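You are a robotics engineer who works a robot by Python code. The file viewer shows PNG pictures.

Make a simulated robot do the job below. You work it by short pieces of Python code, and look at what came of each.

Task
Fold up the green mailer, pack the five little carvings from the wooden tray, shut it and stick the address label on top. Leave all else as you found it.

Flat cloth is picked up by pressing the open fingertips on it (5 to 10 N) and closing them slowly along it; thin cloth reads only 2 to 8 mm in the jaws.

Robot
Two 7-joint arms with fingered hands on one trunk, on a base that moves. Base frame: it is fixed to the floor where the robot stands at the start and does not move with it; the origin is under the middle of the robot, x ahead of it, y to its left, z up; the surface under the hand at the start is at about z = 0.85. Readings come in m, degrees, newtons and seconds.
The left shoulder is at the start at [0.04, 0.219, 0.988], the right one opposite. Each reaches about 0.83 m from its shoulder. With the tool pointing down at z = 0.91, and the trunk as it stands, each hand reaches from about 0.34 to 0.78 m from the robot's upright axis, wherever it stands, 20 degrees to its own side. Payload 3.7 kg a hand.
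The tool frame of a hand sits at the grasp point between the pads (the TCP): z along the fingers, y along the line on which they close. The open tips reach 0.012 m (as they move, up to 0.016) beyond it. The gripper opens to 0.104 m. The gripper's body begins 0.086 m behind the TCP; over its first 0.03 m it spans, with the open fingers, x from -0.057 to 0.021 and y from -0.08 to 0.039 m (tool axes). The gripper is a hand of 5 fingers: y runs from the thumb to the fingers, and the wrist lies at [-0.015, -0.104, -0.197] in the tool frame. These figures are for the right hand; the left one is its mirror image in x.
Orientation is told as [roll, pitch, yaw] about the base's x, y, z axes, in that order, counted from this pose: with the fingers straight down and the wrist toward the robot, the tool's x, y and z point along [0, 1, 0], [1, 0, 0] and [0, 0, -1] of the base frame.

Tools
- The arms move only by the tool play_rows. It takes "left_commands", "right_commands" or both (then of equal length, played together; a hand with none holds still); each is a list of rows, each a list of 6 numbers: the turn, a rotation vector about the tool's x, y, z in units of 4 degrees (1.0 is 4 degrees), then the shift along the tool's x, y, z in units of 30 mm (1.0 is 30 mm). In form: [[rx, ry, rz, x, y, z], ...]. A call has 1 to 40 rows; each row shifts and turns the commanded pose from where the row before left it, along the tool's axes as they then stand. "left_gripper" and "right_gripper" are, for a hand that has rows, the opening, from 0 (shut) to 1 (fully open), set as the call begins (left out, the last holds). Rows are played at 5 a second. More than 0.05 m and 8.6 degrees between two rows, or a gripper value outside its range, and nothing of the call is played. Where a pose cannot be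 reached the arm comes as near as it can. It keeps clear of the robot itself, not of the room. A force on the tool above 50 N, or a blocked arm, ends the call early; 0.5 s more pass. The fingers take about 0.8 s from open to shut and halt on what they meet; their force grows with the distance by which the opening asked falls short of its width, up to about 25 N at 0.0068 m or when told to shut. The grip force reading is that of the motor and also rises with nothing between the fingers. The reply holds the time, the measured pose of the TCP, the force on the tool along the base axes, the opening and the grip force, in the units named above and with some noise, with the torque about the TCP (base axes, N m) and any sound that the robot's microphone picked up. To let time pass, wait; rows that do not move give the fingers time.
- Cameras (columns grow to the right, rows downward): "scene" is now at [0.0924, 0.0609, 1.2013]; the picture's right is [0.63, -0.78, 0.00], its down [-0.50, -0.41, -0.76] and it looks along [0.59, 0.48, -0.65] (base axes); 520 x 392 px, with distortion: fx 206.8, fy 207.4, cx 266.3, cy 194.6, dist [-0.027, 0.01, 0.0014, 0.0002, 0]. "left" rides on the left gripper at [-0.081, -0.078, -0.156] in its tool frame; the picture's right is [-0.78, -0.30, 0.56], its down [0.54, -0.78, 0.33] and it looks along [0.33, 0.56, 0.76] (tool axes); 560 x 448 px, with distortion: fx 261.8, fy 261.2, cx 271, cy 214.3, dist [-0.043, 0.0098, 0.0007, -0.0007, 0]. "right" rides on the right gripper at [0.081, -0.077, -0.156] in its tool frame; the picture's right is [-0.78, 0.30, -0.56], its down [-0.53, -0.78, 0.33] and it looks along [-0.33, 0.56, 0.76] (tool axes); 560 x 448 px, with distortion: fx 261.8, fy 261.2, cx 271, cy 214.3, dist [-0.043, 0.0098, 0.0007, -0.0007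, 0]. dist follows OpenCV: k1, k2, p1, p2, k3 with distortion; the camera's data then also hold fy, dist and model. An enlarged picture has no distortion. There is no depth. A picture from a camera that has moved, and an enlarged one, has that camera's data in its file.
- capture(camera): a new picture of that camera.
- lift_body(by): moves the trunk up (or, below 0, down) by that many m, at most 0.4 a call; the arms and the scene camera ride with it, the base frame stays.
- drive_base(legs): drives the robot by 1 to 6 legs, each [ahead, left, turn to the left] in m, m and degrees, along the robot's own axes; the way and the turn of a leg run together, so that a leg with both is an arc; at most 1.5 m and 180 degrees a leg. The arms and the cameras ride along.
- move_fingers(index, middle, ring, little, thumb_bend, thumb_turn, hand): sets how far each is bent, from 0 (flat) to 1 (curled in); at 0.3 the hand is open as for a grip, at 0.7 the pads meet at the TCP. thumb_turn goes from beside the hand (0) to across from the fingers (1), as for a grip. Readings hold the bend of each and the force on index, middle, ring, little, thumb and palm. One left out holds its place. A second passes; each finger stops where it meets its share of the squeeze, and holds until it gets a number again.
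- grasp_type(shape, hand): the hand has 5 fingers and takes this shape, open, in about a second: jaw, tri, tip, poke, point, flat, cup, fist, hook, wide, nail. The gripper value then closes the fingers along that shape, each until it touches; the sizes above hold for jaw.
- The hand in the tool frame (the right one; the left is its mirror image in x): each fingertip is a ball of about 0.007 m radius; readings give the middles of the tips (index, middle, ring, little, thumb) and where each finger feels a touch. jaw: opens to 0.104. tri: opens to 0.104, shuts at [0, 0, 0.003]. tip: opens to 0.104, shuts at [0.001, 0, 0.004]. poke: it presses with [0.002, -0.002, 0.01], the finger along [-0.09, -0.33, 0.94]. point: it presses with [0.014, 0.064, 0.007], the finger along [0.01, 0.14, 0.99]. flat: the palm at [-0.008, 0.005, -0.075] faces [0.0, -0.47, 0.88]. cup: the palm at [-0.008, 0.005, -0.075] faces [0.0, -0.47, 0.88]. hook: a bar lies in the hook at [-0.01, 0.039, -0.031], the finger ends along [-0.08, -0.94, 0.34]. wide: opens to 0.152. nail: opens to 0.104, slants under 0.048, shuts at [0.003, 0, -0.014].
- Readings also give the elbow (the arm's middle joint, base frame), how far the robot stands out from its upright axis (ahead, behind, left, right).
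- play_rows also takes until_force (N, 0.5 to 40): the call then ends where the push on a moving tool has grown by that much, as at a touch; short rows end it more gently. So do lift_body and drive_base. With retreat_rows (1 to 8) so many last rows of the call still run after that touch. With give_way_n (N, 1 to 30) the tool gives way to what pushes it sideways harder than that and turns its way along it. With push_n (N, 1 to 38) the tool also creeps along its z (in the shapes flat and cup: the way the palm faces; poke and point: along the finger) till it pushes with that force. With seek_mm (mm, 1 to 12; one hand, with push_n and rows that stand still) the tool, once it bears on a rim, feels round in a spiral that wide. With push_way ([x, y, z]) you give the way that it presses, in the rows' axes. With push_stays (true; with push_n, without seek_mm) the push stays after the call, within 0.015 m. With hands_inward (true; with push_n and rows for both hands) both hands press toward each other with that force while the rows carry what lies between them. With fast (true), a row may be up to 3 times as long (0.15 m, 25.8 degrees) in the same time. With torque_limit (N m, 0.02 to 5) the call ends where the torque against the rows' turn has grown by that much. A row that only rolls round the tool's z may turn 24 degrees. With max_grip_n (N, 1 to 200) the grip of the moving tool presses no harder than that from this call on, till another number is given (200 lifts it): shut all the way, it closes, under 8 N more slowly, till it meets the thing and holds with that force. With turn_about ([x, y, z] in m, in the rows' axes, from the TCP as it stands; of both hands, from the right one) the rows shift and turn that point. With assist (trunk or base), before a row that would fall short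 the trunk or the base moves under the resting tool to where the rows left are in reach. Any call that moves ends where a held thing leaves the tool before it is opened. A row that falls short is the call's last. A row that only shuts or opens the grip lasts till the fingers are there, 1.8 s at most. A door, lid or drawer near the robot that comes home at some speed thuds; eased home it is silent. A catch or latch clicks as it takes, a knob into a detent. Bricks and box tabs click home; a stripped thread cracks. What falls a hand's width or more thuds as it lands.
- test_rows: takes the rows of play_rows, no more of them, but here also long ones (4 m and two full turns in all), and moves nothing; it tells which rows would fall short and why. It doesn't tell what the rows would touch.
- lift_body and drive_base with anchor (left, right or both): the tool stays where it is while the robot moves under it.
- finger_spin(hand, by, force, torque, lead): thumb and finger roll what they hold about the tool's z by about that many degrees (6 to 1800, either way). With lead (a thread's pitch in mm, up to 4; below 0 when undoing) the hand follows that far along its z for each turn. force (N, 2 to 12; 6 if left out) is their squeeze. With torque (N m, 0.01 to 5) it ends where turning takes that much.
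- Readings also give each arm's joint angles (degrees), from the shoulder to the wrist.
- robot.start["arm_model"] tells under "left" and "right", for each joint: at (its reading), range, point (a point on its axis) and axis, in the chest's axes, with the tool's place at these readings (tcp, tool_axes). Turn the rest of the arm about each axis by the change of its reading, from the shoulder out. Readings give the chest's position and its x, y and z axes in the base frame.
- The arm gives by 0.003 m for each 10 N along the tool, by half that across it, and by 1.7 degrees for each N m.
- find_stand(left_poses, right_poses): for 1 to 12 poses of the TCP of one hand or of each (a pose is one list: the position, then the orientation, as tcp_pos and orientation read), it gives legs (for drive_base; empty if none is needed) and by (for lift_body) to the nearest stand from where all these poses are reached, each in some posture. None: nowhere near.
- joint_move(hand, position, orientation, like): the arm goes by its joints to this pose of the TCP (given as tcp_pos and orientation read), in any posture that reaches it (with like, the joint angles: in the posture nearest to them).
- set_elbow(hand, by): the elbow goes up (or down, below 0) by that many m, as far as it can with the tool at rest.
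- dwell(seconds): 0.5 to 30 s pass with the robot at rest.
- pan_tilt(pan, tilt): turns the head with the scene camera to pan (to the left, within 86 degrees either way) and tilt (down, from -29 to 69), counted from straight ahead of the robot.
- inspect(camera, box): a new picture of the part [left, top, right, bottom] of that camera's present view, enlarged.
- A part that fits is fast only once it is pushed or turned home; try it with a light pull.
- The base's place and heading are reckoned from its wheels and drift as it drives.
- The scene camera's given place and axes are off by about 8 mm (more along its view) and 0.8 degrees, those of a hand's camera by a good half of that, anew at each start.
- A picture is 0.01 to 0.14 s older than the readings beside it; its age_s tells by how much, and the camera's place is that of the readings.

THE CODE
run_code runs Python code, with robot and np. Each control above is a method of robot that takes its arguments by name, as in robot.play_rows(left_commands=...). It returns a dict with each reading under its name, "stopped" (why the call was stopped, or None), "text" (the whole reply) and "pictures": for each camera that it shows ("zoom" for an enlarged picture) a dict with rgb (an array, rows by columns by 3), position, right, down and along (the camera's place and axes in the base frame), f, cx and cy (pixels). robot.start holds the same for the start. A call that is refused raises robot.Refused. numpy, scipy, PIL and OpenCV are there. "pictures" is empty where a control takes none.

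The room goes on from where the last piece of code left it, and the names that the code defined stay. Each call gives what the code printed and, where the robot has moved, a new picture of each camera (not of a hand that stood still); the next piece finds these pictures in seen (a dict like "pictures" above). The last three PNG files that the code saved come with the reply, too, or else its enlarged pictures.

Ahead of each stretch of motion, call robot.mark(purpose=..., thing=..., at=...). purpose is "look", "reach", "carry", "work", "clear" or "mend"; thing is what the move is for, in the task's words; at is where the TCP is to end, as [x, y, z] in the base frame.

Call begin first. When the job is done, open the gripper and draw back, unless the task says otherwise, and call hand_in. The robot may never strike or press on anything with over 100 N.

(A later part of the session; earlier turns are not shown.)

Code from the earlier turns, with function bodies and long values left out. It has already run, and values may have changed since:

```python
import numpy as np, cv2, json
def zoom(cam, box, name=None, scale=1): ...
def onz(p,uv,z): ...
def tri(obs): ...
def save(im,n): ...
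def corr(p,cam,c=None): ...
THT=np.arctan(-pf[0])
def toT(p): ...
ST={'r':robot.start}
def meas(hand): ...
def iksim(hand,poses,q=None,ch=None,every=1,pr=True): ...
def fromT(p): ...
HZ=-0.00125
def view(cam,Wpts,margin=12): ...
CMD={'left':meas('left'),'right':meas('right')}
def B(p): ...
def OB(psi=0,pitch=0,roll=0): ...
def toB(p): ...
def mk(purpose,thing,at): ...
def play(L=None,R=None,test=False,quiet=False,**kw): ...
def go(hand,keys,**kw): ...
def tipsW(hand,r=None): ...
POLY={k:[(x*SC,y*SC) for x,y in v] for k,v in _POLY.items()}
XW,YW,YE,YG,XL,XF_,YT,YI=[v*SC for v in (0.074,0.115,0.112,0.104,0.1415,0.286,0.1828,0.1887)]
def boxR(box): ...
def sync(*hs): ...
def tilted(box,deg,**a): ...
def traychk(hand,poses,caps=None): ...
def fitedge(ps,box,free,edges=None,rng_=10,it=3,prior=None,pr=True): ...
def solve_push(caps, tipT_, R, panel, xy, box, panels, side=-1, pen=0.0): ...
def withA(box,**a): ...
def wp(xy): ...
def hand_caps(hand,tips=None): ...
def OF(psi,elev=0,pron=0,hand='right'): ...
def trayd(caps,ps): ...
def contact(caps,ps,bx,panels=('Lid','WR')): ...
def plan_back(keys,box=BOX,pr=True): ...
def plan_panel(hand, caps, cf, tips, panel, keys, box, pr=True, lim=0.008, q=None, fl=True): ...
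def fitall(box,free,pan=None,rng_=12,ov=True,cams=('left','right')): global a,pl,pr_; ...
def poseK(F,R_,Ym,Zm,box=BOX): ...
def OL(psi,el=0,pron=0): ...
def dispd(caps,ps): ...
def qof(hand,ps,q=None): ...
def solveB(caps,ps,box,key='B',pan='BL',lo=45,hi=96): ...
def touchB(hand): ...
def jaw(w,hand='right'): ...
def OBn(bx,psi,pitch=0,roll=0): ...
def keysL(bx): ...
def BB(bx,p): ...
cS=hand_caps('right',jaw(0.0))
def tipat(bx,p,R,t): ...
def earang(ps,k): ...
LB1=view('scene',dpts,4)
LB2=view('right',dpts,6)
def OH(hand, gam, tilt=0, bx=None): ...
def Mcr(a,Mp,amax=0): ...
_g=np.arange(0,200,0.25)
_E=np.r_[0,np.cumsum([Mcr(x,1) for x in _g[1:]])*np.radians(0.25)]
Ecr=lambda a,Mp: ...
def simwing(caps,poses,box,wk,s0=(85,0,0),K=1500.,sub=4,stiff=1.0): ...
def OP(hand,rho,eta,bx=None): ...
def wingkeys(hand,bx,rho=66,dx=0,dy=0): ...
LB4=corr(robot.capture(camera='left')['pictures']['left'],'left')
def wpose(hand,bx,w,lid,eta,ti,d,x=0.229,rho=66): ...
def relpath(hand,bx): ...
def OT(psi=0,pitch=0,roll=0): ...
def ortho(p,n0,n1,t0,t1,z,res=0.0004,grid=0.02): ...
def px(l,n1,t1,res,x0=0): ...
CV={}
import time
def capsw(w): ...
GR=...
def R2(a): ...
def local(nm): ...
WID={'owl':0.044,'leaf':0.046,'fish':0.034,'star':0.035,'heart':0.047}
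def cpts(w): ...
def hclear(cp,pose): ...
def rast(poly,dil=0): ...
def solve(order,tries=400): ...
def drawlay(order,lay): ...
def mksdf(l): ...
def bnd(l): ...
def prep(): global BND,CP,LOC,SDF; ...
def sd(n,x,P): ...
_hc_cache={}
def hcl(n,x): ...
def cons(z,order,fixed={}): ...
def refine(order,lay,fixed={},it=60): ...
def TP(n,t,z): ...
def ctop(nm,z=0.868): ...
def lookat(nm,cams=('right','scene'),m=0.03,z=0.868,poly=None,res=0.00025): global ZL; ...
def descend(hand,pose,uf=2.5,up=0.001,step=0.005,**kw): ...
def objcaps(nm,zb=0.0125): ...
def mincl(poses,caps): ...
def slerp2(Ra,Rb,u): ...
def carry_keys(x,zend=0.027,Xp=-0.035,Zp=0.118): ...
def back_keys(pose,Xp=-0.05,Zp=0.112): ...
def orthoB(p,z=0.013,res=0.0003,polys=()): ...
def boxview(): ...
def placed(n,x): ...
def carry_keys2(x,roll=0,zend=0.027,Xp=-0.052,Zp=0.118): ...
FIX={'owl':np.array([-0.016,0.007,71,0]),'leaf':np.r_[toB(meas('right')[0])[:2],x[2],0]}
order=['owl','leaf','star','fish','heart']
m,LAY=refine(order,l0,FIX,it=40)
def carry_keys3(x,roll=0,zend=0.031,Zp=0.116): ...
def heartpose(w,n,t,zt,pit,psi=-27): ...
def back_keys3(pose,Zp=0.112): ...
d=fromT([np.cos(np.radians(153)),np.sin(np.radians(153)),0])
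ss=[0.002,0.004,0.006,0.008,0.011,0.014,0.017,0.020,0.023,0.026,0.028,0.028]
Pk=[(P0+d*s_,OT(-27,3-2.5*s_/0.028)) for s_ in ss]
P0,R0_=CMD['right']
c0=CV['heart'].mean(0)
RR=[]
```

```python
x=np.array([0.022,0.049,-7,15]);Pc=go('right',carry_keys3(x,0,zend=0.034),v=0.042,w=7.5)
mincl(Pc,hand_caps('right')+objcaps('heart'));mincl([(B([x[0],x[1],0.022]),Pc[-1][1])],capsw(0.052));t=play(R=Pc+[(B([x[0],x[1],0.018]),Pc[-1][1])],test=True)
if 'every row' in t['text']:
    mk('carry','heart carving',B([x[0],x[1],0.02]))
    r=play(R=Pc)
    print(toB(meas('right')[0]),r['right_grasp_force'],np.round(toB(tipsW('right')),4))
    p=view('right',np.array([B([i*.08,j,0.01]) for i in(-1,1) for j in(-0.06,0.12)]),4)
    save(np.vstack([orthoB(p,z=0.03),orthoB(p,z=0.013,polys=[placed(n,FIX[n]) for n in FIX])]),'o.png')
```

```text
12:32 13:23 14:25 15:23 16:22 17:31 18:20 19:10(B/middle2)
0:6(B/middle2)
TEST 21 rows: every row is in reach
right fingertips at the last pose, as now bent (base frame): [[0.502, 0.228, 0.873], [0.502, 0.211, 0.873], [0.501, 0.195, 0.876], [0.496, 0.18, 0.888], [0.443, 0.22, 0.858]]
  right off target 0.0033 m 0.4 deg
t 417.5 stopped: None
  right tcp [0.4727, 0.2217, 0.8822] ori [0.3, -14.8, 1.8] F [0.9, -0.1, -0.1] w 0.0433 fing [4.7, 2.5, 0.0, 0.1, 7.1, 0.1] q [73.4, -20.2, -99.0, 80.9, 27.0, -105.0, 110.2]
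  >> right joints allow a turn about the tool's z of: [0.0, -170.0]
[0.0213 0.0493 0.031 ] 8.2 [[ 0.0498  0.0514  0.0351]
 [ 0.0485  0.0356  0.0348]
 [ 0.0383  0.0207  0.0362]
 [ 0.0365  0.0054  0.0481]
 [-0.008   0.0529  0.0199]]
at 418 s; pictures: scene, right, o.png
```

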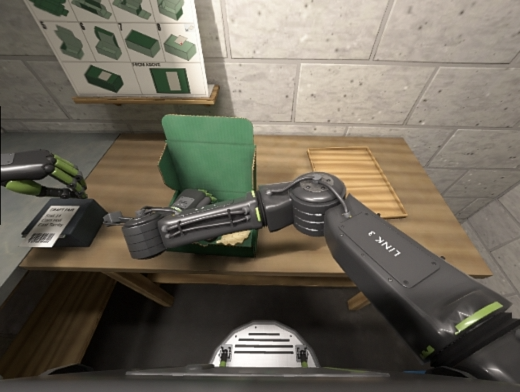

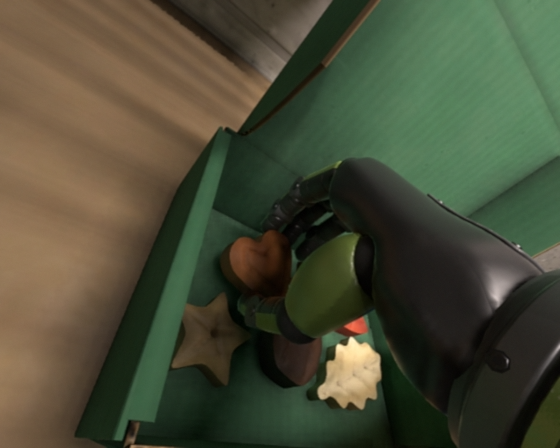

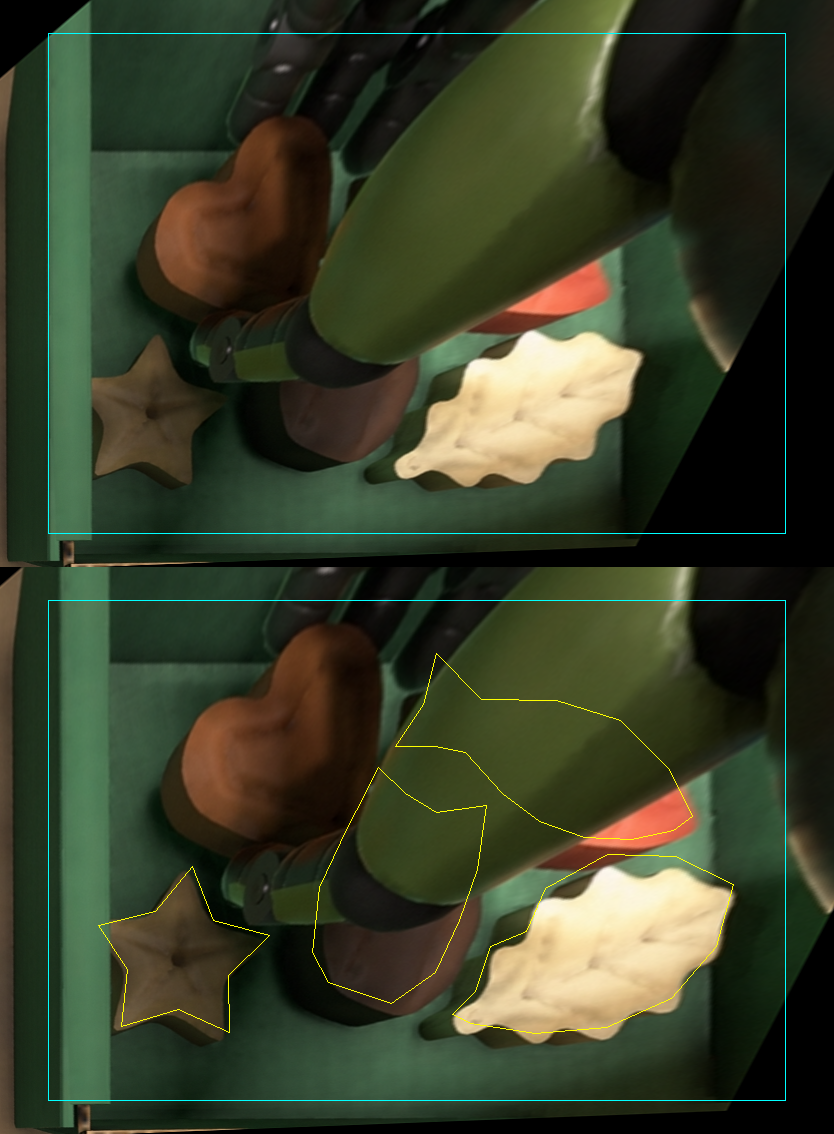

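```python
sync('right')
mk('carry','heart carving',B([0.022,0.049,0.02]))
r=descend('right',(B([0.022,0.0495,0.012]),OB(-6,14)),uf=2.0,up=0.0005)
print(toB(meas('right')[0]),np.round(toB(tipsW('right')),4))
FIX['heart']=np.r_[toB(meas('right')[0])[:2],-6,0]
print({k:np.round(np.array(POLY[k]),4).tolist() for k in ('Lid','Flap','WL','F')})
```

```text
right off target 0.0105 m 0.8 deg
t 419.5 stopped: None
  right tcp [0.4719, 0.2218, 0.8741] ori [0.1, -14.6, 2.2] F [0.3, 0.1, -0.7] w 0.042 fing [4.8, 3.2, 0.0, 0.0, 7.2, 0.0] q [68.0, -19.5, -95.8, 80.1, 20.2, -105.7, 105.6]
  >> right joints allow a turn about the tool's z of: [0.0, -170.0]
  >> a touch in row 4; it went on from row 6
[0.0205 0.0496 0.0229] [[ 0.049   0.0518  0.0269]
 [ 0.0478  0.036   0.0266]
 [ 0.0377  0.021   0.0281]
 [ 0.036   0.0058  0.04  ]
 [-0.0089  0.0544  0.012 ]]
{'Lid': [[0.145, -0.1066], [0.145, 0.1066], [0.2931, 0.1066], [0.2931, -0.1066]], 'Flap': [[0.2931, -0.1025], [0.2931, 0.1025], [0.3382, 0.1015], [0.3516, 0.0953], [0.3557, 0.0851], [0.3557, -0.0851], [0.3516, -0.0953], [0.3382, -0.1015]], 'WL': [[0.1481, 0.1066], [0.1517, 0.123], [0.164, 0.1384], [0.1845, 0.1548], [0.2096, 0.1671], [0.2665, 0.1671], [0.288, 0.1066]], 'F': [[-0.0758, -0.1148], [-0.0758, 0.1148], [-0.1445, 0.1148], [-0.1445, 0.0113], [-0.1332, 0.0], [-0.1445, -0.0113], [-0.1445, -0.1148]]}
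at 419 s; pictures: scene, right
```

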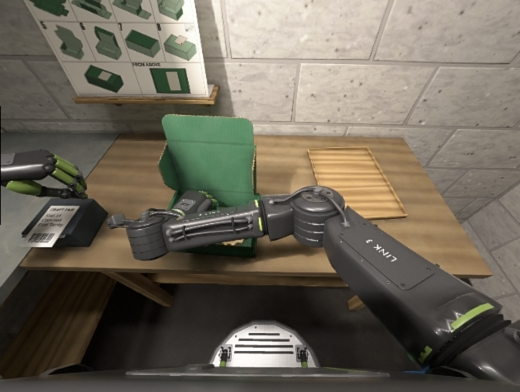

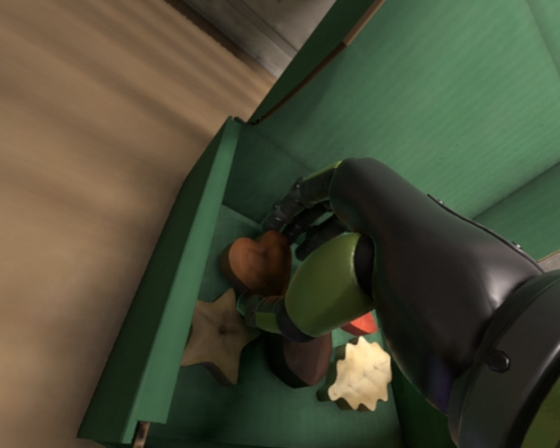

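```python
print(THT,XW,XL,XF_,HZ,YG,ST['r']['stands out'],ST['r']['robot x, y, heading'],ST['r']['chest position'],ST['r']['trunk travel left (down, up)'])
print([(n,np.round(a_,4).tolist(),np.round(b_,4).tolist(),r_) for n,a_,b_,r_ in cS])
p=robot.start['pictures']['scene'];save(cv2.resize(p['rgb'],None,fx=2,fy=2,interpolation=cv2.INTER_CUBIC),'a.png')
save(cv2.resize(LB1['rgb'],None,fx=2,fy=2,interpolation=cv2.INTER_CUBIC),'b.png')
pl=corr(robot.capture(camera='left')['pictures']['left'],'left');save(cv2.resize(pl['rgb'],None,fx=2,fy=2,interpolation=cv2.INTER_CUBIC),'c.png')
```

```text
0.2279492889804983 0.07584999999999999 0.14503749999999999 0.29314999999999997 -0.00125 0.10659999999999999 [0.477, 0.341, 0.606, 0.284] [0.1014, -0.058, 13.0] [0.1012, -0.0512, 1.1673] [-0.404, 0.067]
[('index1', [0.007, 0.024, -0.07], [0.0065, 0.0321, -0.0308], 0.0095), ('index2', [0.0065, 0.0321, -0.0308], [0.0062, 0.0233, -0.0106], 0.0085), ('index3', [0.0062, 0.0233, -0.0106], [0.006, 0.007, 0.004], 0.0072), ('middle1', [-0.011, 0.026, -0.07], [-0.011, 0.0396, -0.0282], 0.0095), ('middle2', [-0.011, 0.0396, -0.0282], [-0.011, 0.0274, -0.0063], 0.0085), ('middle3', [-0.011, 0.0274, -0.0063], [-0.011, 0.007, 0.0045], 0.0072), ('ring1', [-0.028, 0.024, -0.072], [-0.0275, 0.0362, -0.0329], 0.0095), ('ring2', [-0.0275, 0.0362, -0.0329], [-0.0272, 0.0262, -0.0122], 0.0085), ('ring3', [-0.0272, 0.0262, -0.0122], [-0.027, 0.008, 0.0], 0.0072), ('little1', [-0.044, 0.018, -0.078], [-0.0435, 0.0281, -0.0466], 0.0095), ('little2', [-0.0435, 0.0281, -0.0466], [-0.0432, 0.0216, -0.0288], 0.0085), ('little3', [-0.0432, 0.0216, -0.0288], [-0.043, 0.007, -0.015], 0.0072), ('thumb3', [0.0012, -0.0154, -0.0168], [0.0, -0.01, 0.004], 0.008), ('thumbIP', [-0.0028, -0.0154, -0.0168], [0.0052, -0.0154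, -0.0168], 0.009), ('thumb2', [0.0009, -0.0226, -0.0431], [0.0012, -0.0154, -0.0168], 0.009), ('thenar', [0.006, -0.03, -0.092], [0.0027, -0.0252, -0.0602], 0.016), ('palm', [0.006, 0.017, -0.077], [-0.0012, -0.05, -0.128], 0.016), ('palm', [-0.017, 0.017, -0.077], [-0.015, -0.05, -0.128], 0.016), ('palm', [-0.041, 0.017, -0.077], [-0.0294, -0.05, -0.128], 0.016), ('wrist', [-0.015, -0.068, -0.148], [-0.015, -0.104, -0.197], 0.04), ('camera', [0.084, -0.083, -0.166], [0.084, -0.083, -0.166], 0.024), ('camarm', [0.08, -0.083, -0.166], [0.0, -0.085, -0.17], 0.008)]
at 419 s; pictures: a.png, b.png, c.png
```

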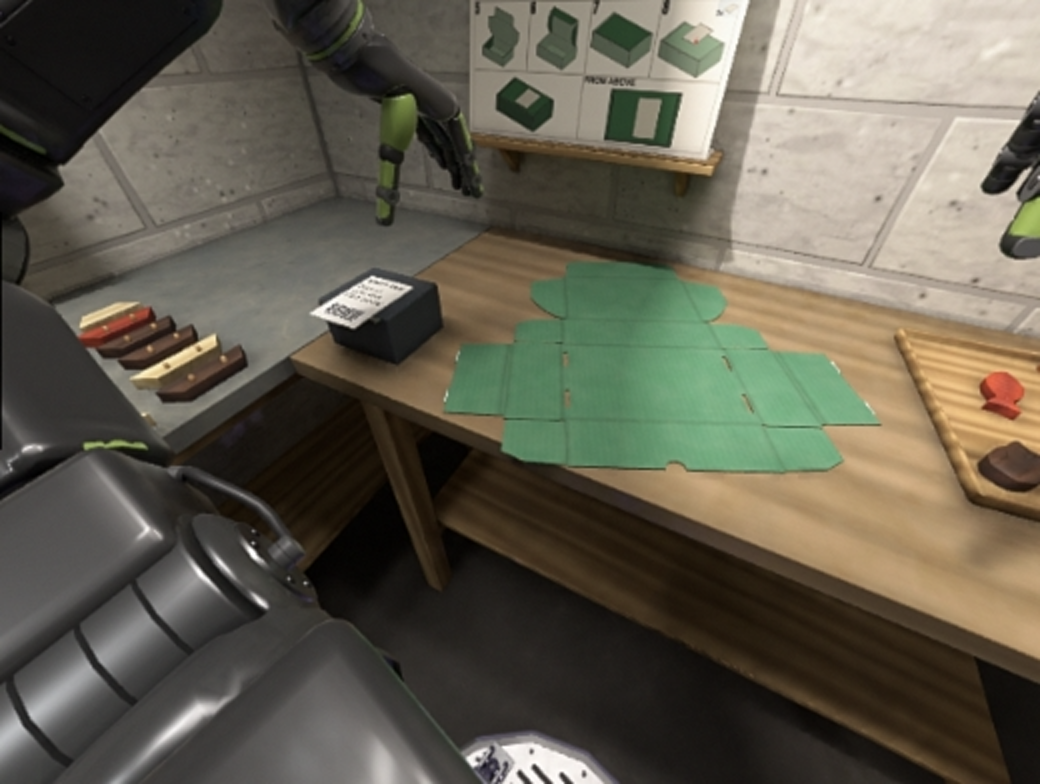

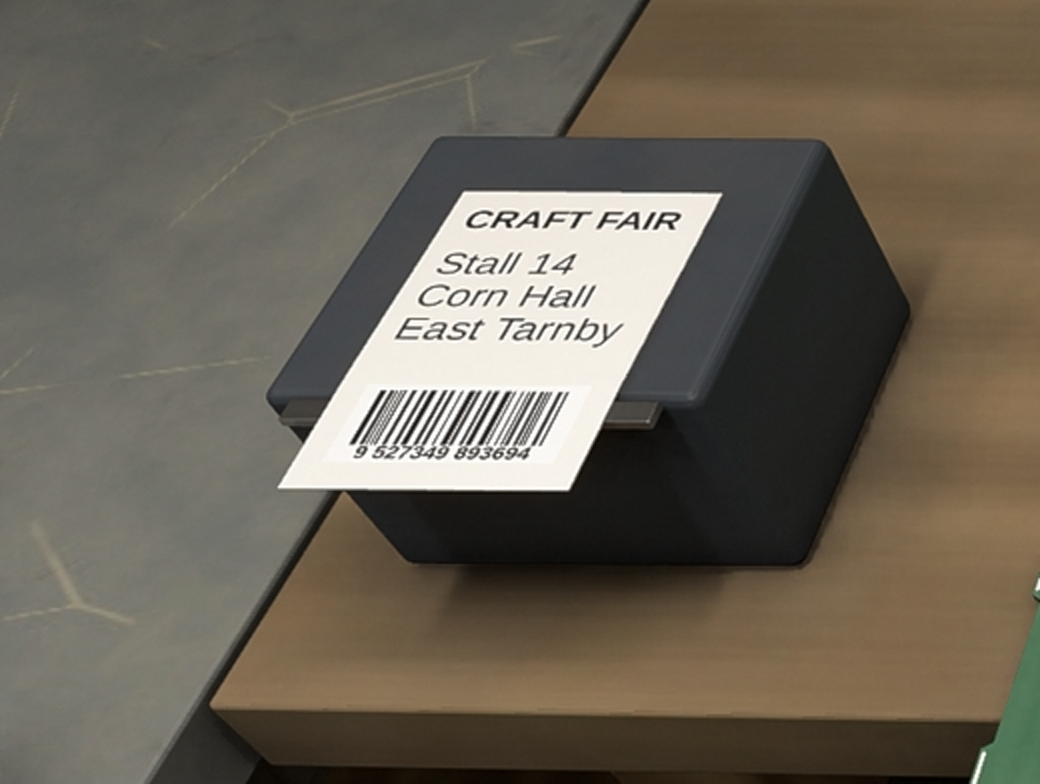

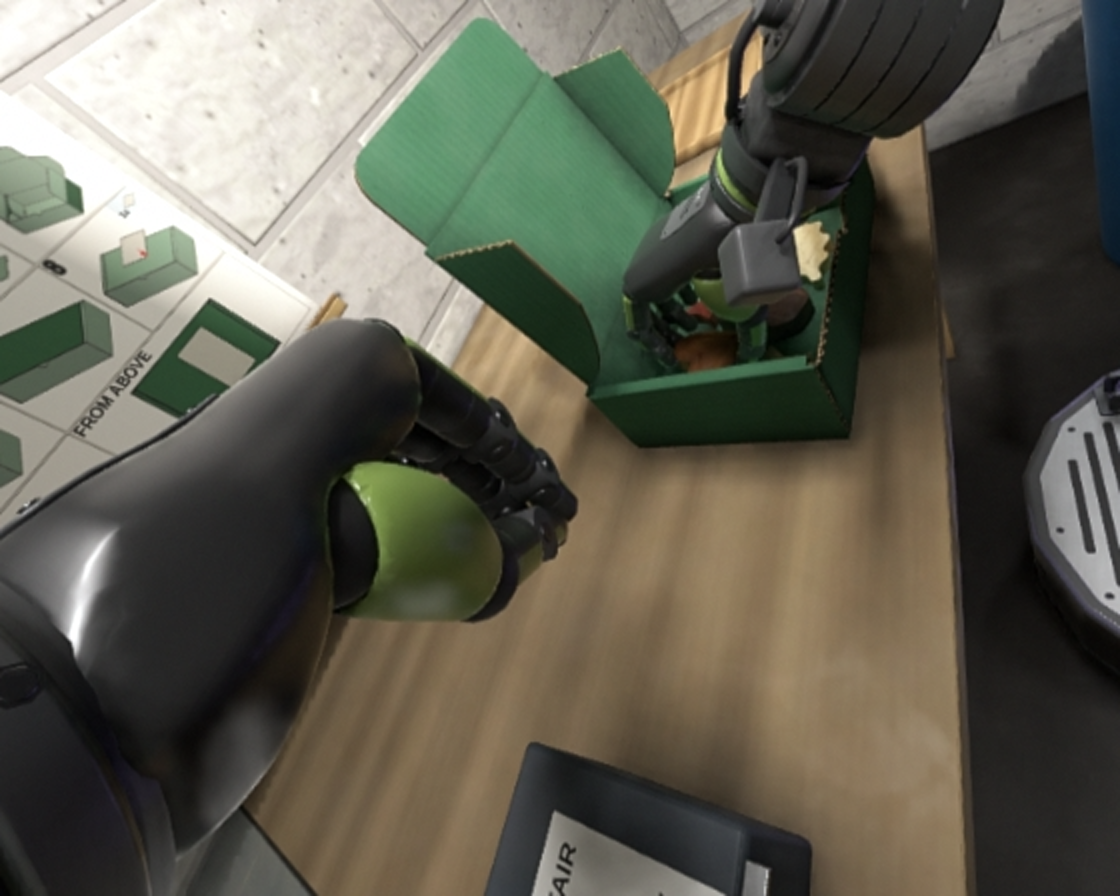

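```python
LB6=view('scene',np.array([TP(n,t,z) for n in (0.36,0.55) for t in (0.38,0.53) for z in (0.85,0.94)]),2)
save(cv2.resize(LB6['rgb'],None,fx=2,fy=2,interpolation=cv2.INTER_CUBIC),'a.png')
z1=zoom('scene',[60,0,200,100]);save(cv2.resize(z1['rgb'],None,fx=2,fy=2,interpolation=cv2.INTER_CUBIC),'b.png')
z2=zoom('left',[0,60,160,220]);save(cv2.resize(z2['rgb'],None,fx=2,fy=2,interpolation=cv2.INTER_CUBIC),'c.png')
print(_g[::10],np.gradient(_E,np.radians(_g))[::10] if len(_g)<400 else len(_g))
for n_ in ('LB1','LB2','LB3','LB4','LB5','LB6'): print(n_,np.round(toT(globals()[n_]['position']),3),globals()[n_]['rgb'].shape)
```

```text
[  0.    2.5   5.    7.5  10.   12.5  15.   17.5  20.   22.5  25.   27.5  30.   32.5  35.   37.5  40.   42.5  45.   47.5  50.   52.5  55.   57.5  60.   62.5
  65.   67.5  70.   72.5  75.   77.5  80.   82.5  85.   87.5  90.   92.5  95.   97.5 100.  102.5 105.  107.5 110.  112.5 115.  117.5 120.  122.5 125.  127.5
 130.  132.5 135.  137.5 140.  142.5 145.  147.5 150.  152.5 155.  157.5 160.  162.5 165.  167.5 170.  172.5 175.  177.5 180.  182.5 185.  187.5 190.  192.5
 195.  197.5] 800
LB1 [0.018 0.05  1.365] (392, 520, 3)
LB2 [ 0.313 -0.057  1.001] (445, 560, 3)
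LB3 [0.134 0.301 0.805] (448, 560, 3)
LB4 [0.318 0.306 0.981] (448, 560, 3)
LB5 [0.166 0.513 1.144] (448, 560, 3)
LB6 [ 0.191 -0.076  1.367] (392, 520, 3)
at 419 s; pictures: a.png, b.png, c.png
```

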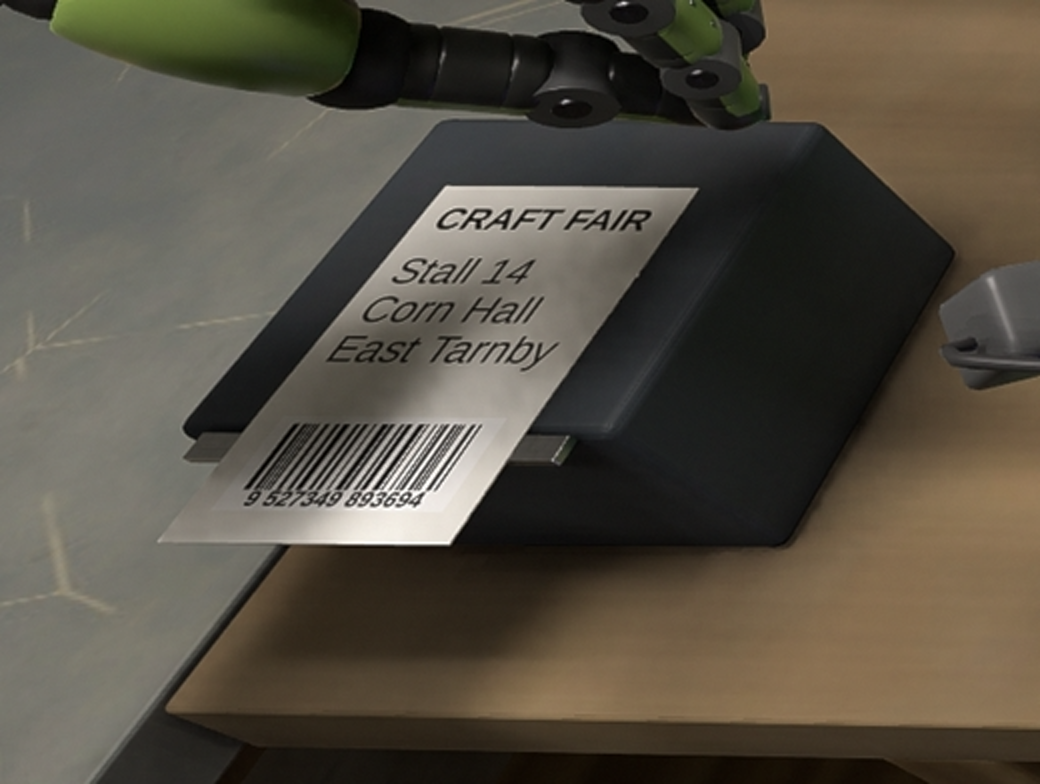

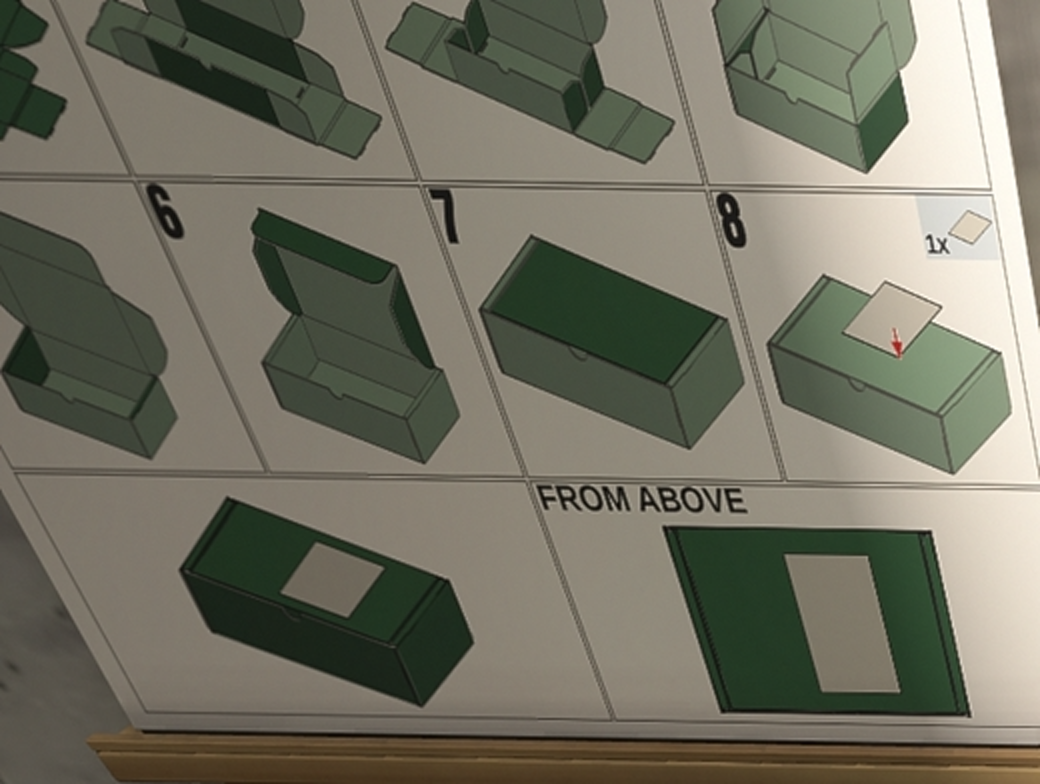

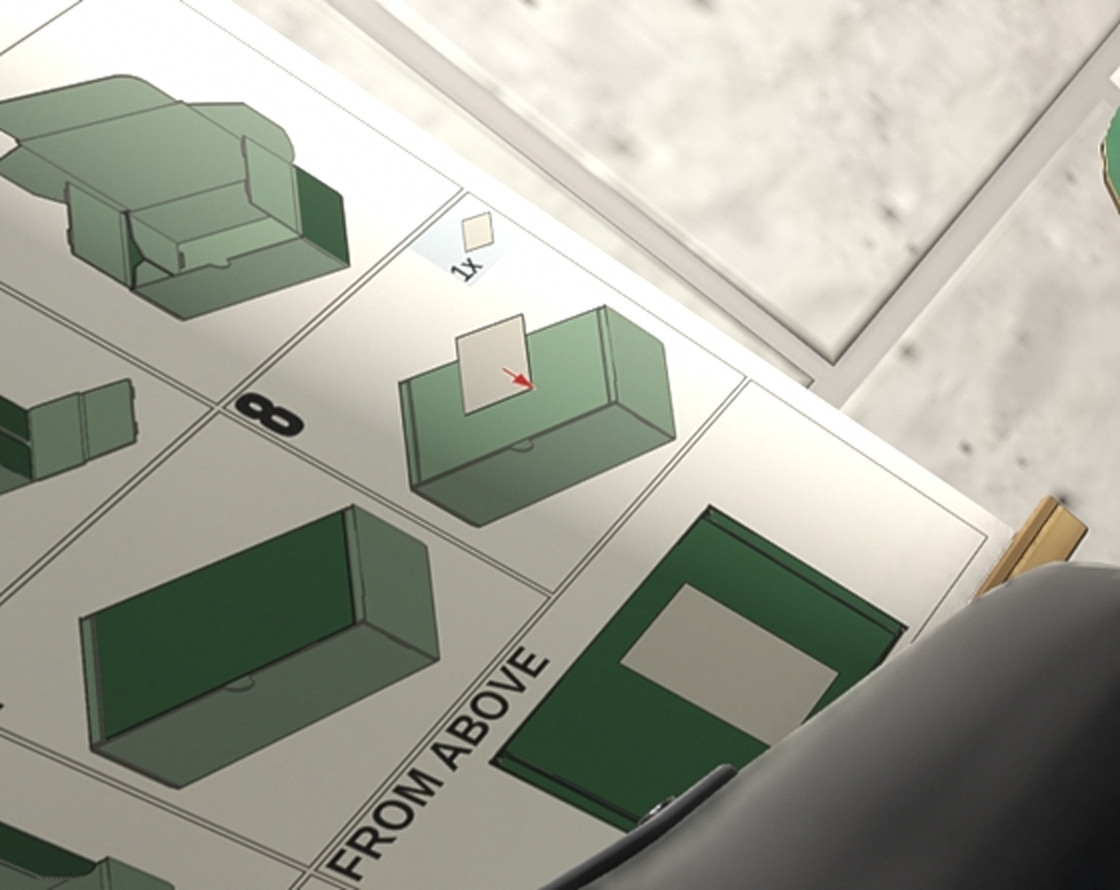

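```python
h=lambda x,y:((x+.5)/2-.5,(y+.5)/2-.5)
c1={'FL':(463,191),'FR':(722,193),'NR':(570,490),'NL':(278,489),'dNR':(700,403),'dFR':(826,141),'barR':(657,422),'footNR':(806,567),'footFR':(911,310),'tab':(211,707)}
c6={'FL':(444,186),'FR':(698,188),'NR':(450,545),'NL':(159,541),'dNR':(612,435),'dFR':(820,124),'barR':(556,462),'footNR':(790,546),'footFR':(955,256),'tab':(166,709)}
cl={'FL':(552,812)}
for k in c1:
    obs=[(LB1,h(*c1[k])),(LB6,h(*c6[k]))]
    X,res_=tri(obs);print(k,np.round(toT(X),4),res_,'| z=.93:',np.round(toT(onz(LB1,h(*c1[k]),0.93)[0])[:2],4),np.round(toT(onz(LB6,h(*c6[k]),0.93)[0])[:2],4))
zl=zoom('left',[220,350,430,448]);zl=corr(zl,'left');save(cv2.resize(zl['rgb'],None,fx=2,fy=2,interpolation=cv2.INTER_CUBIC),'a.png');print(toT(zl['position']))
save(cv2.resize(LB4['rgb'],None,fx=2,fy=2,interpolation=cv2.INTER_CUBIC),'b.png');save(cv2.resize(LB2['rgb'],None,fx=2,fy=2,interpolation=cv2.INTER_CUBIC),'c.png')
```

```text
FL [0.5036 0.4925 0.9259] [0. 0.] | z=.93: [0.499  0.4883] [0.5007 0.4873]
FR [0.5035 0.4158 0.9261] [0. 0.] | z=.93: [0.4991 0.4125] [0.5008 0.4115]
NR [0.3891 0.4148 0.9252] [0.0001 0.0001] | z=.93: [0.3849 0.4107] [0.387  0.4096]
NL [0.3903 0.4935 0.9232] [0.0002 0.0002] | z=.93: [0.3843 0.4864] [0.3874 0.4851]
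dNR [0.4219 0.3935 0.9237] [0.0003 0.0003] | z=.93: [0.4159 0.3883] [0.4189 0.3872]
dFR [0.5302 0.395  0.9235] [0.0001 0.0001] | z=.93: [0.5225 0.3898] [0.5253 0.3883]
barR [0.412  0.4001 0.9269] [0.0003 0.0003] | z=.93: [0.4089 0.3972] [0.4107 0.3971]
footNR [0.4233 0.3947 0.8499] [0.0002 0.0002] | z=.93: [0.3601 0.341 ] [0.3875 0.3219]
footFR [0.528  0.3939 0.8532] [0.0003 0.0003] | z=.93: [0.4517 0.3426] [0.4774 0.3233]
tab [0.3726 0.5488 0.8475] [0.0004 0.0004] | z=.93: [0.3158 0.4689] [0.344  0.4499]
[0.3372 0.3835 1.1426]
at 419 s; pictures: a.png, b.png, c.png
```

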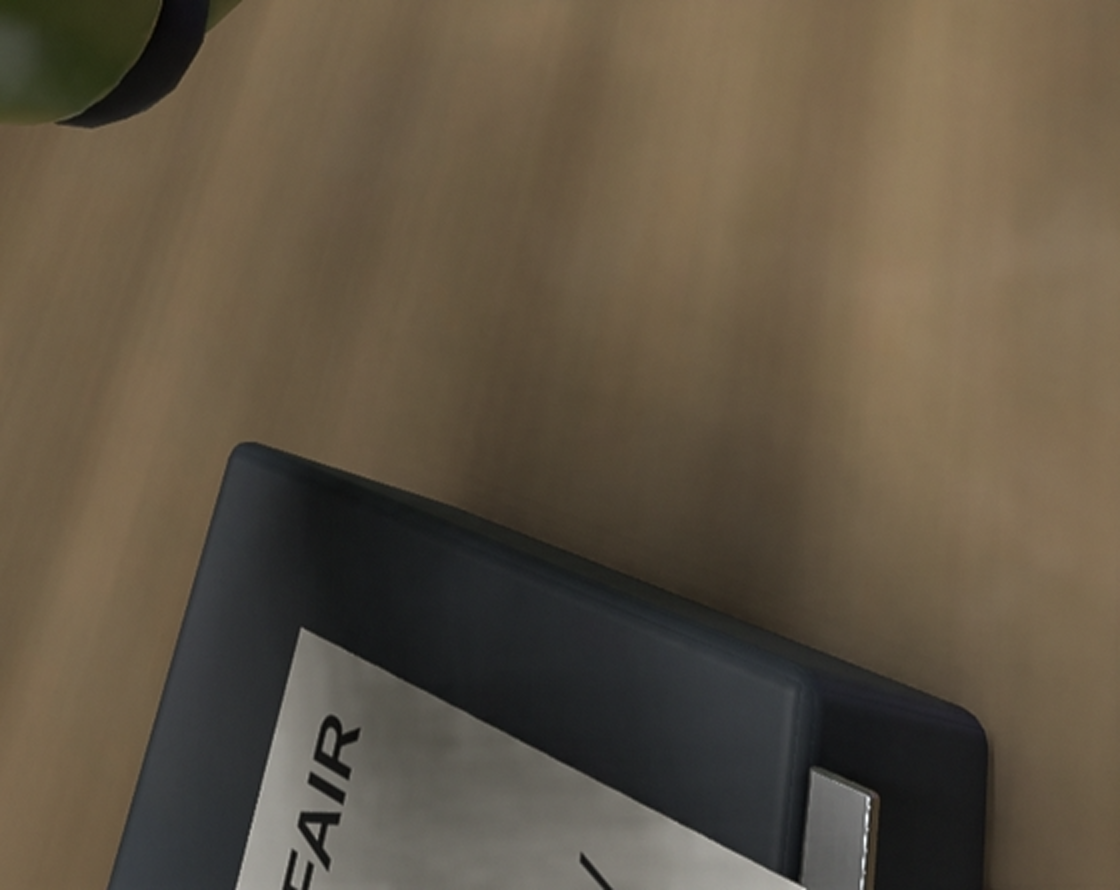

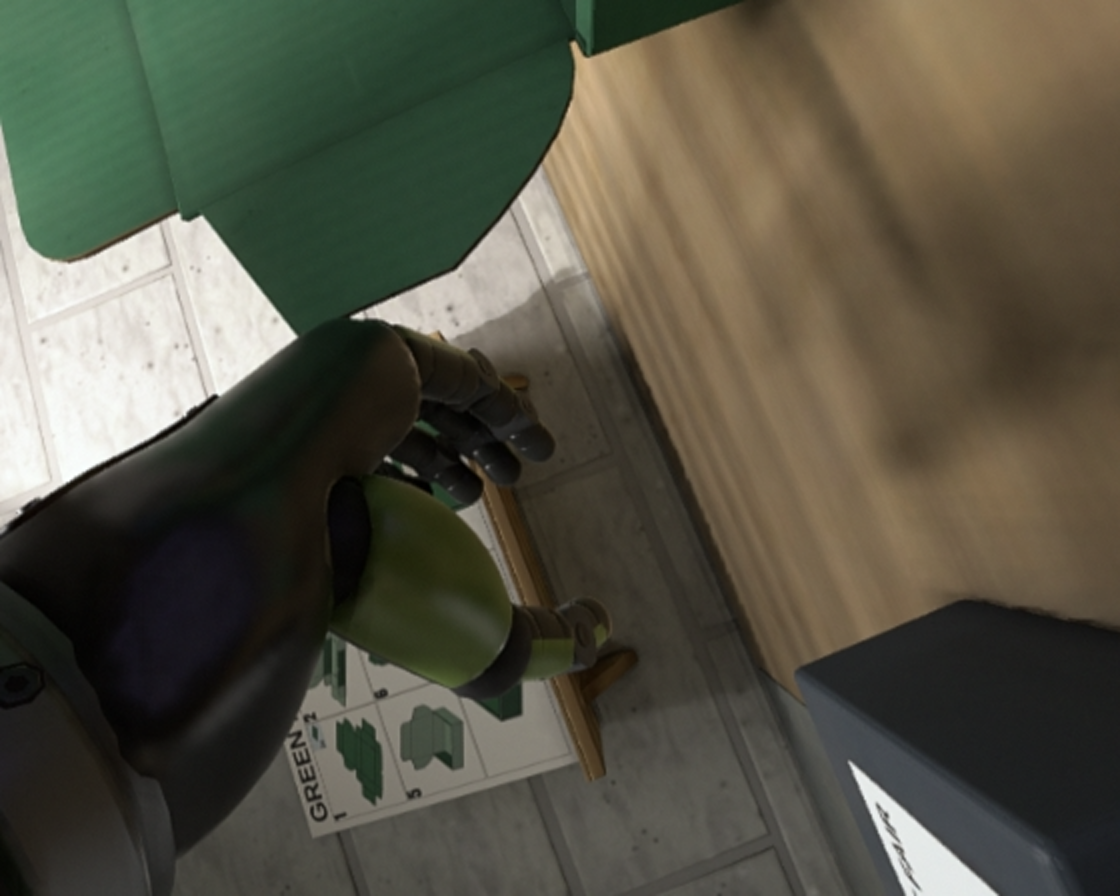

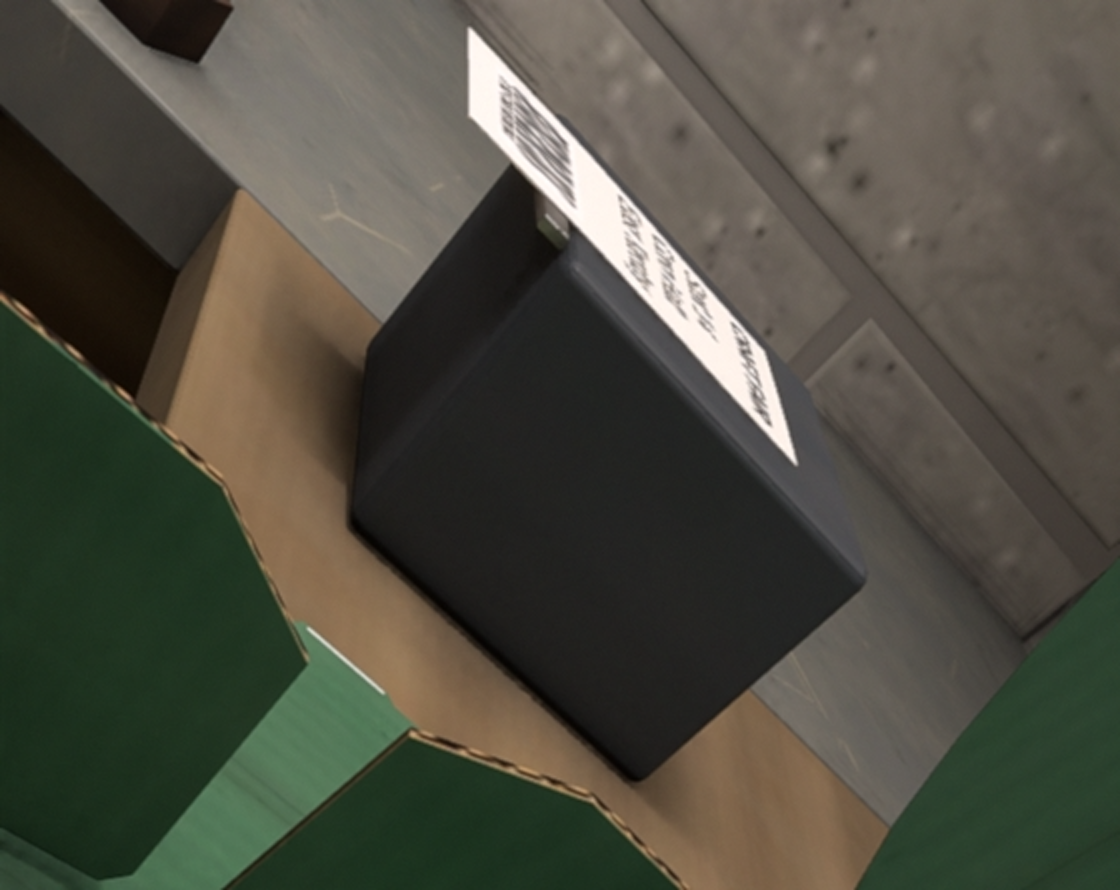

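```python
mcur=np.gradient(_E,_g);print(np.round(np.interp([10,20,30,38,45,50,60,70,90],_g,mcur)/mcur.max(),2))
rad_=np.radians
def simclose(path,pitch,N=48,seed=0,spmm=70,state=None,err=2.5,rec=None):
    # path: list of (X,Z) mm of the finger-tip ball centre (commanded); pitch list. returns states at the keys
    g=np.random.default_rng(seed);U=lambda a,b:np.r_[(a+b)/2,g.uniform(a,b,N-1)]
    mu=U(0.28,0.42);rf=U(0.4,0.6);Ml=U(140,220);Mf=U(140,220);Mw=U(120,220);fr=U(5,35);ka=U(0.8,1.6);ex=U(-err,err);ez=U(-err,err);wf=U(0,50)
    Lw,Ll,Lp=69.2,148.1,62.6
    q=np.tile(rad_([92.,179.,182.,93.]),(N,1)).T.copy()  # back wall, lid, flap, front wall directions from +X
    v=np.zeros((4,N));d=np.zeros((2,N));vd=np.zeros((2,N));pmax=np.zeros(N)+3;lmax=np.zeros(N)+88;fs=np.zeros((2,N));ts={};k=8.
    I=np.array([Lw**2*2,Ll**2,Lp**2,Lw**2])[:,None]*k*3;md=k*3
    u=lambda a:np.array([np.cos(a),np.sin(a)]);cr=lambda a,b:a[0]*b[1]-a[1]*b[0]
    out=[];path=np.array(path,float);Fm=np.zeros(N)
    for s in range(len(path)-1):
        n=int(max(np.linalg.norm(path[s+1]-path[s]),3)*spmm)
        for i in range(n):
            t=min(1,(i+1)/n);c=path[s]+(path[s+1]-path[s])*t;pt=rad_(pitch[s]+(pitch[s+1]-pitch[s])*t)
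            ub,ul,up,uf=u(q[0]),u(q[1]),u(q[2]),u(q[3])
            H0=np.array([[75.85],[-1.25]]);W0=np.array([[-75.85],[-1.25]]);H=H0+Lw*ub;C=H+Ll*ul;Tp=C+Lp*up;W=W0+67.5*uf
            vH=Lw*v[0]*np.array([-ub[1],ub[0]]);vC=vH+Ll*v[1]*np.array([-ul[1],ul[0]])
            Q=np.zeros((4,N));Fb=np.zeros((2,N))
            def app(body,P,F):
                if body=='hand': Fb[:]+=F
                elif body=='F': Q[3]+=cr(P-W0,F)
                elif body=='L': Q[0]+=cr(H-H0,F);Q[1]+=cr(P-H,F)
                else: Q[0]+=cr(H-H0,F);Q[1]+=cr(C-H,F);Q[2]+=cr(P-C,F)
            def vel(body,P):
                if body=='hand': return vd+((path[s+1]-path[s])/n)[:,None]
                A,w,v0={'F':(W0,v[3],0),'L':(H,v[1],vH),'P':(C,v[2],vC)}[body];r=P-A;return v0+w*np.array([-r[1],r[0]])
            def con(key,b1,P,b2,A,dirn,L,R):
                s_=np.clip(((P-A)*dirn).sum(0),0,L);Z=A+s_*dirn;D=P-Z;ds=np.hypot(*D)+1e-9;pen=np.maximum(0,R-ds)
                if not pen.any(): ts[key]=0;return
                nn=D/ds;tt=np.array([-nn[1],nn[0]]);rv_=vel(b1,P)-vel(b2,Z);Nf=np.maximum(0,k*pen*(1+pen)-2*(pen>0)*(rv_*nn).sum(0))
                ts[key]=np.clip(ts.get(key,0)-k*(rv_*tt).sum(0),-mu*Nf,mu*Nf);F=nn*Nf+tt*ts[key];app(b1,P,F);app(b2,Z,-F)
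            ball=c[:,None]+np.array([ex,ez])+d;ey=np.array([[np.cos(pt)],[np.sin(pt)]]);ezz=np.array([[np.sin(pt)],[-np.cos(pt)]])
            for j,(P,R) in enumerate(((ball,8.4),(ball-16*ey-0.5*ezz,9.2),(ball+18*ey-12.5*ezz,9.7))):
                con(('P',j),'hand',P,'P',C,up,Lp-1.25,R);con(('L',j),'hand',P,'L',H,ul,Ll,R);con(('F',j),'hand',P,'F',W0,uf,67.5,R)
            con('WP','F',W,'P',C,up,Lp-1.25,2.9);con('WL','F',W,'L',H,ul,Ll,2.9);con('TF','P',Tp-1.25*up,'F',W0,uf,67.5,2.9)
            al=np.degrees(q[1]-q[0]);ap=np.degrees(q[2]-q[1]);lmax=np.maximum(lmax,al);pmax=np.maximum(pmax,ap)
            env=np.interp(pmax,[0,38,62,200],[0,1.83,1,1])*Mf;rest=rf*pmax*np.clip((pmax-20)/40,0,1)
            tp_=(env-fr*(pmax>40))*(ap-rest)/(pmax-rest);tl=(Ml-fr)*(al-rf*lmax)/(lmax-rf*lmax)
            fs[0]=np.clip(fs[0]+3000*(v[1]-v[0]),-fr-wf,fr+wf);fs[1]=np.clip(fs[1]+1500*(v[2]-v[1]),-fr,fr)
            Q[2]-=tp_+fs[1];Q[1]+=tp_+fs[1]-tl-fs[0];Q[0]+=tl+fs[0]-Mw;Q[3]+=Mw
            Q[1]+=-27*ul[0]
            Q[0]+=Lw**2*k*(np.maximum(0,rad_(85)-q[0])-np.maximum(0,q[0]-rad_(92.6)));Q[3]+=Lw**2*k*(np.maximum(0,rad_(87.4)-q[3])-np.maximum(0,q[3]-rad_(93)))
            Q[1]-=Ll**2*k*np.maximum(0,q[1]-rad_(182.5))
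            v=(v+Q/I)*0.96;q+=v;vd=(vd+(Fb-ka*d)/md)*0.9;d+=vd
            Fm=np.maximum(Fm,np.hypot(*(ka*d)))
        out.append(dict(al=180-np.degrees(q[1]),phi=ap,B=np.degrees(q[0]),F=180-np.degrees(q[3]),tip=Tp.copy(),W=W.copy(),force=(ka*d).copy(),d=((ball-C)*up).sum(0),Fm=Fm.copy()))
    return out
def rep(path,out):
    pc=lambda x:'%6.1f[%6.1f %6.1f]'%(x[0],np.min(x),np.max(x))
    for p,o in zip(path[1:],out): print('%6.1f %5.1f'%tuple(p),'al',pc(o['al']),'phi',pc(o['phi']),'d',pc(o['d']),'B %.0f F %.0f'%(o['B'][0],o['F'][0]),'tipZ',pc(o['tip'][1]),'dX',pc(o['tip'][0]-o['W'][0]),'f',np.round(o['force'][:,0],1),'%.0f'%o['Fm'].max())
t0=time.time()
path=[(-114,81),(-114,66),(-110,50),(-100,36),(-91,31),(-87,34),(-86,42),(-85,55),(-84,70),(-83,85),(-81,100),(-68,104),(-72,90)]
pit=[25,30,35,40,45,45,45,45,45,45,45,45,45]
out=simclose(path,pit,N=32,spmm=40);rep(path,out);print(time.time()-t0)
```

```text
[0.41 0.74 0.95 1.   0.8  0.66 0.52 0.52 0.52]
-114.0  66.0 al    6.6[  -1.7   50.2] phi   36.0[  10.5  119.3] d   51.5[  33.7  143.5] B 85 F 87 tipZ   54.0[  50.1  169.8] dX  -40.1[ -56.5   37.7] f [-0.2  0.8] 42
-110.0  50.0 al    4.9[  -2.6   50.2] phi   45.9[  23.0  119.3] d   51.7[  35.0  153.6] B 86 F 87 tipZ   39.5[  33.9  169.8] dX  -34.6[ -52.3   37.7] f [-1.3  3.3] 42
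-100.0  36.0 al    4.8[  -2.8   50.2] phi   61.7[  38.1  119.3] d   53.8[  37.4  158.4] B 86 F 93 tipZ   27.6[  16.1  169.8] dX  -28.0[ -45.8   37.7] f [-3.1  4. ] 42
 -91.0  31.0 al    5.3[  -2.6   50.2] phi   75.7[  42.0  119.3] d   53.3[  37.0  157.2] B 88 F 93 tipZ   22.6[   8.8  169.8] dX  -18.0[ -29.1   37.5] f [-4.5  3.6] 42
 -87.0  34.0 al    5.5[  -2.6   50.2] phi   79.9[  42.0  119.3] d   52.3[  36.3  155.0] B 89 F 93 tipZ   22.0[   8.5  169.8] dX  -14.8[ -31.8   34.5] f [-5.9  0. ] 42
 -86.0  42.0 al    5.5[  -2.5   50.2] phi   78.4[  42.0  119.3] d   44.7[  28.6  147.0] B 89 F 93 tipZ   22.4[   8.9  169.8] dX  -16.0[ -33.2   32.9] f [-5.5 -0.2] 42
 -85.0  55.0 al    7.6[  -2.5   50.2] phi   71.0[  38.7  119.3] d   39.2[  17.5  135.0] B 85 F 93 tipZ   31.3[  14.6  169.8] dX  -20.3[ -40.9   37.4] f [-5.4  0.9] 42
 -84.0  70.0 al    8.2[   0.6   50.2] phi   61.0[  32.4  119.3] d   28.2[  15.8  123.3] B 85 F 88 tipZ   39.0[  35.1  169.8] dX  -24.0[ -39.7   36.0] f [-4.6  1.5] 42
 -83.0  85.0 al    9.1[   1.2   50.2] phi   52.1[  30.4  119.3] d   18.1[   7.4  109.4] B 85 F 87 tipZ   48.3[  40.1  169.8] dX  -30.2[ -40.8   37.7] f [-0.7  0.4] 42
 -81.0 100.0 al   12.8[   1.2   50.2] phi   49.0[  30.4  119.3] d   15.5[  -1.7   96.3] B 85 F 87 tipZ   63.4[  40.1  169.8] dX  -33.2[ -40.8   37.7] f [-0.4  0.3] 42
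 -68.0 104.0 al   11.2[   1.2   50.2] phi   49.4[  30.4  119.3] d   -0.3[ -15.0   89.4] B 85 F 87 tipZ   57.9[  40.1  169.8] dX  -32.7[ -40.9   37.7] f [-1.7  1.1] 42
 -72.0  90.0 al    6.6[   1.2   50.2] phi   48.9[  30.4  119.3] d    1.2[  -5.3   98.6] B 85 F 87 tipZ   42.6[  40.1  169.8] dX  -31.8[ -42.8   37.7] f [-0.4  1. ] 42
5.592356204986572
at 419 s; pictures: none, as the robot has not moved
```

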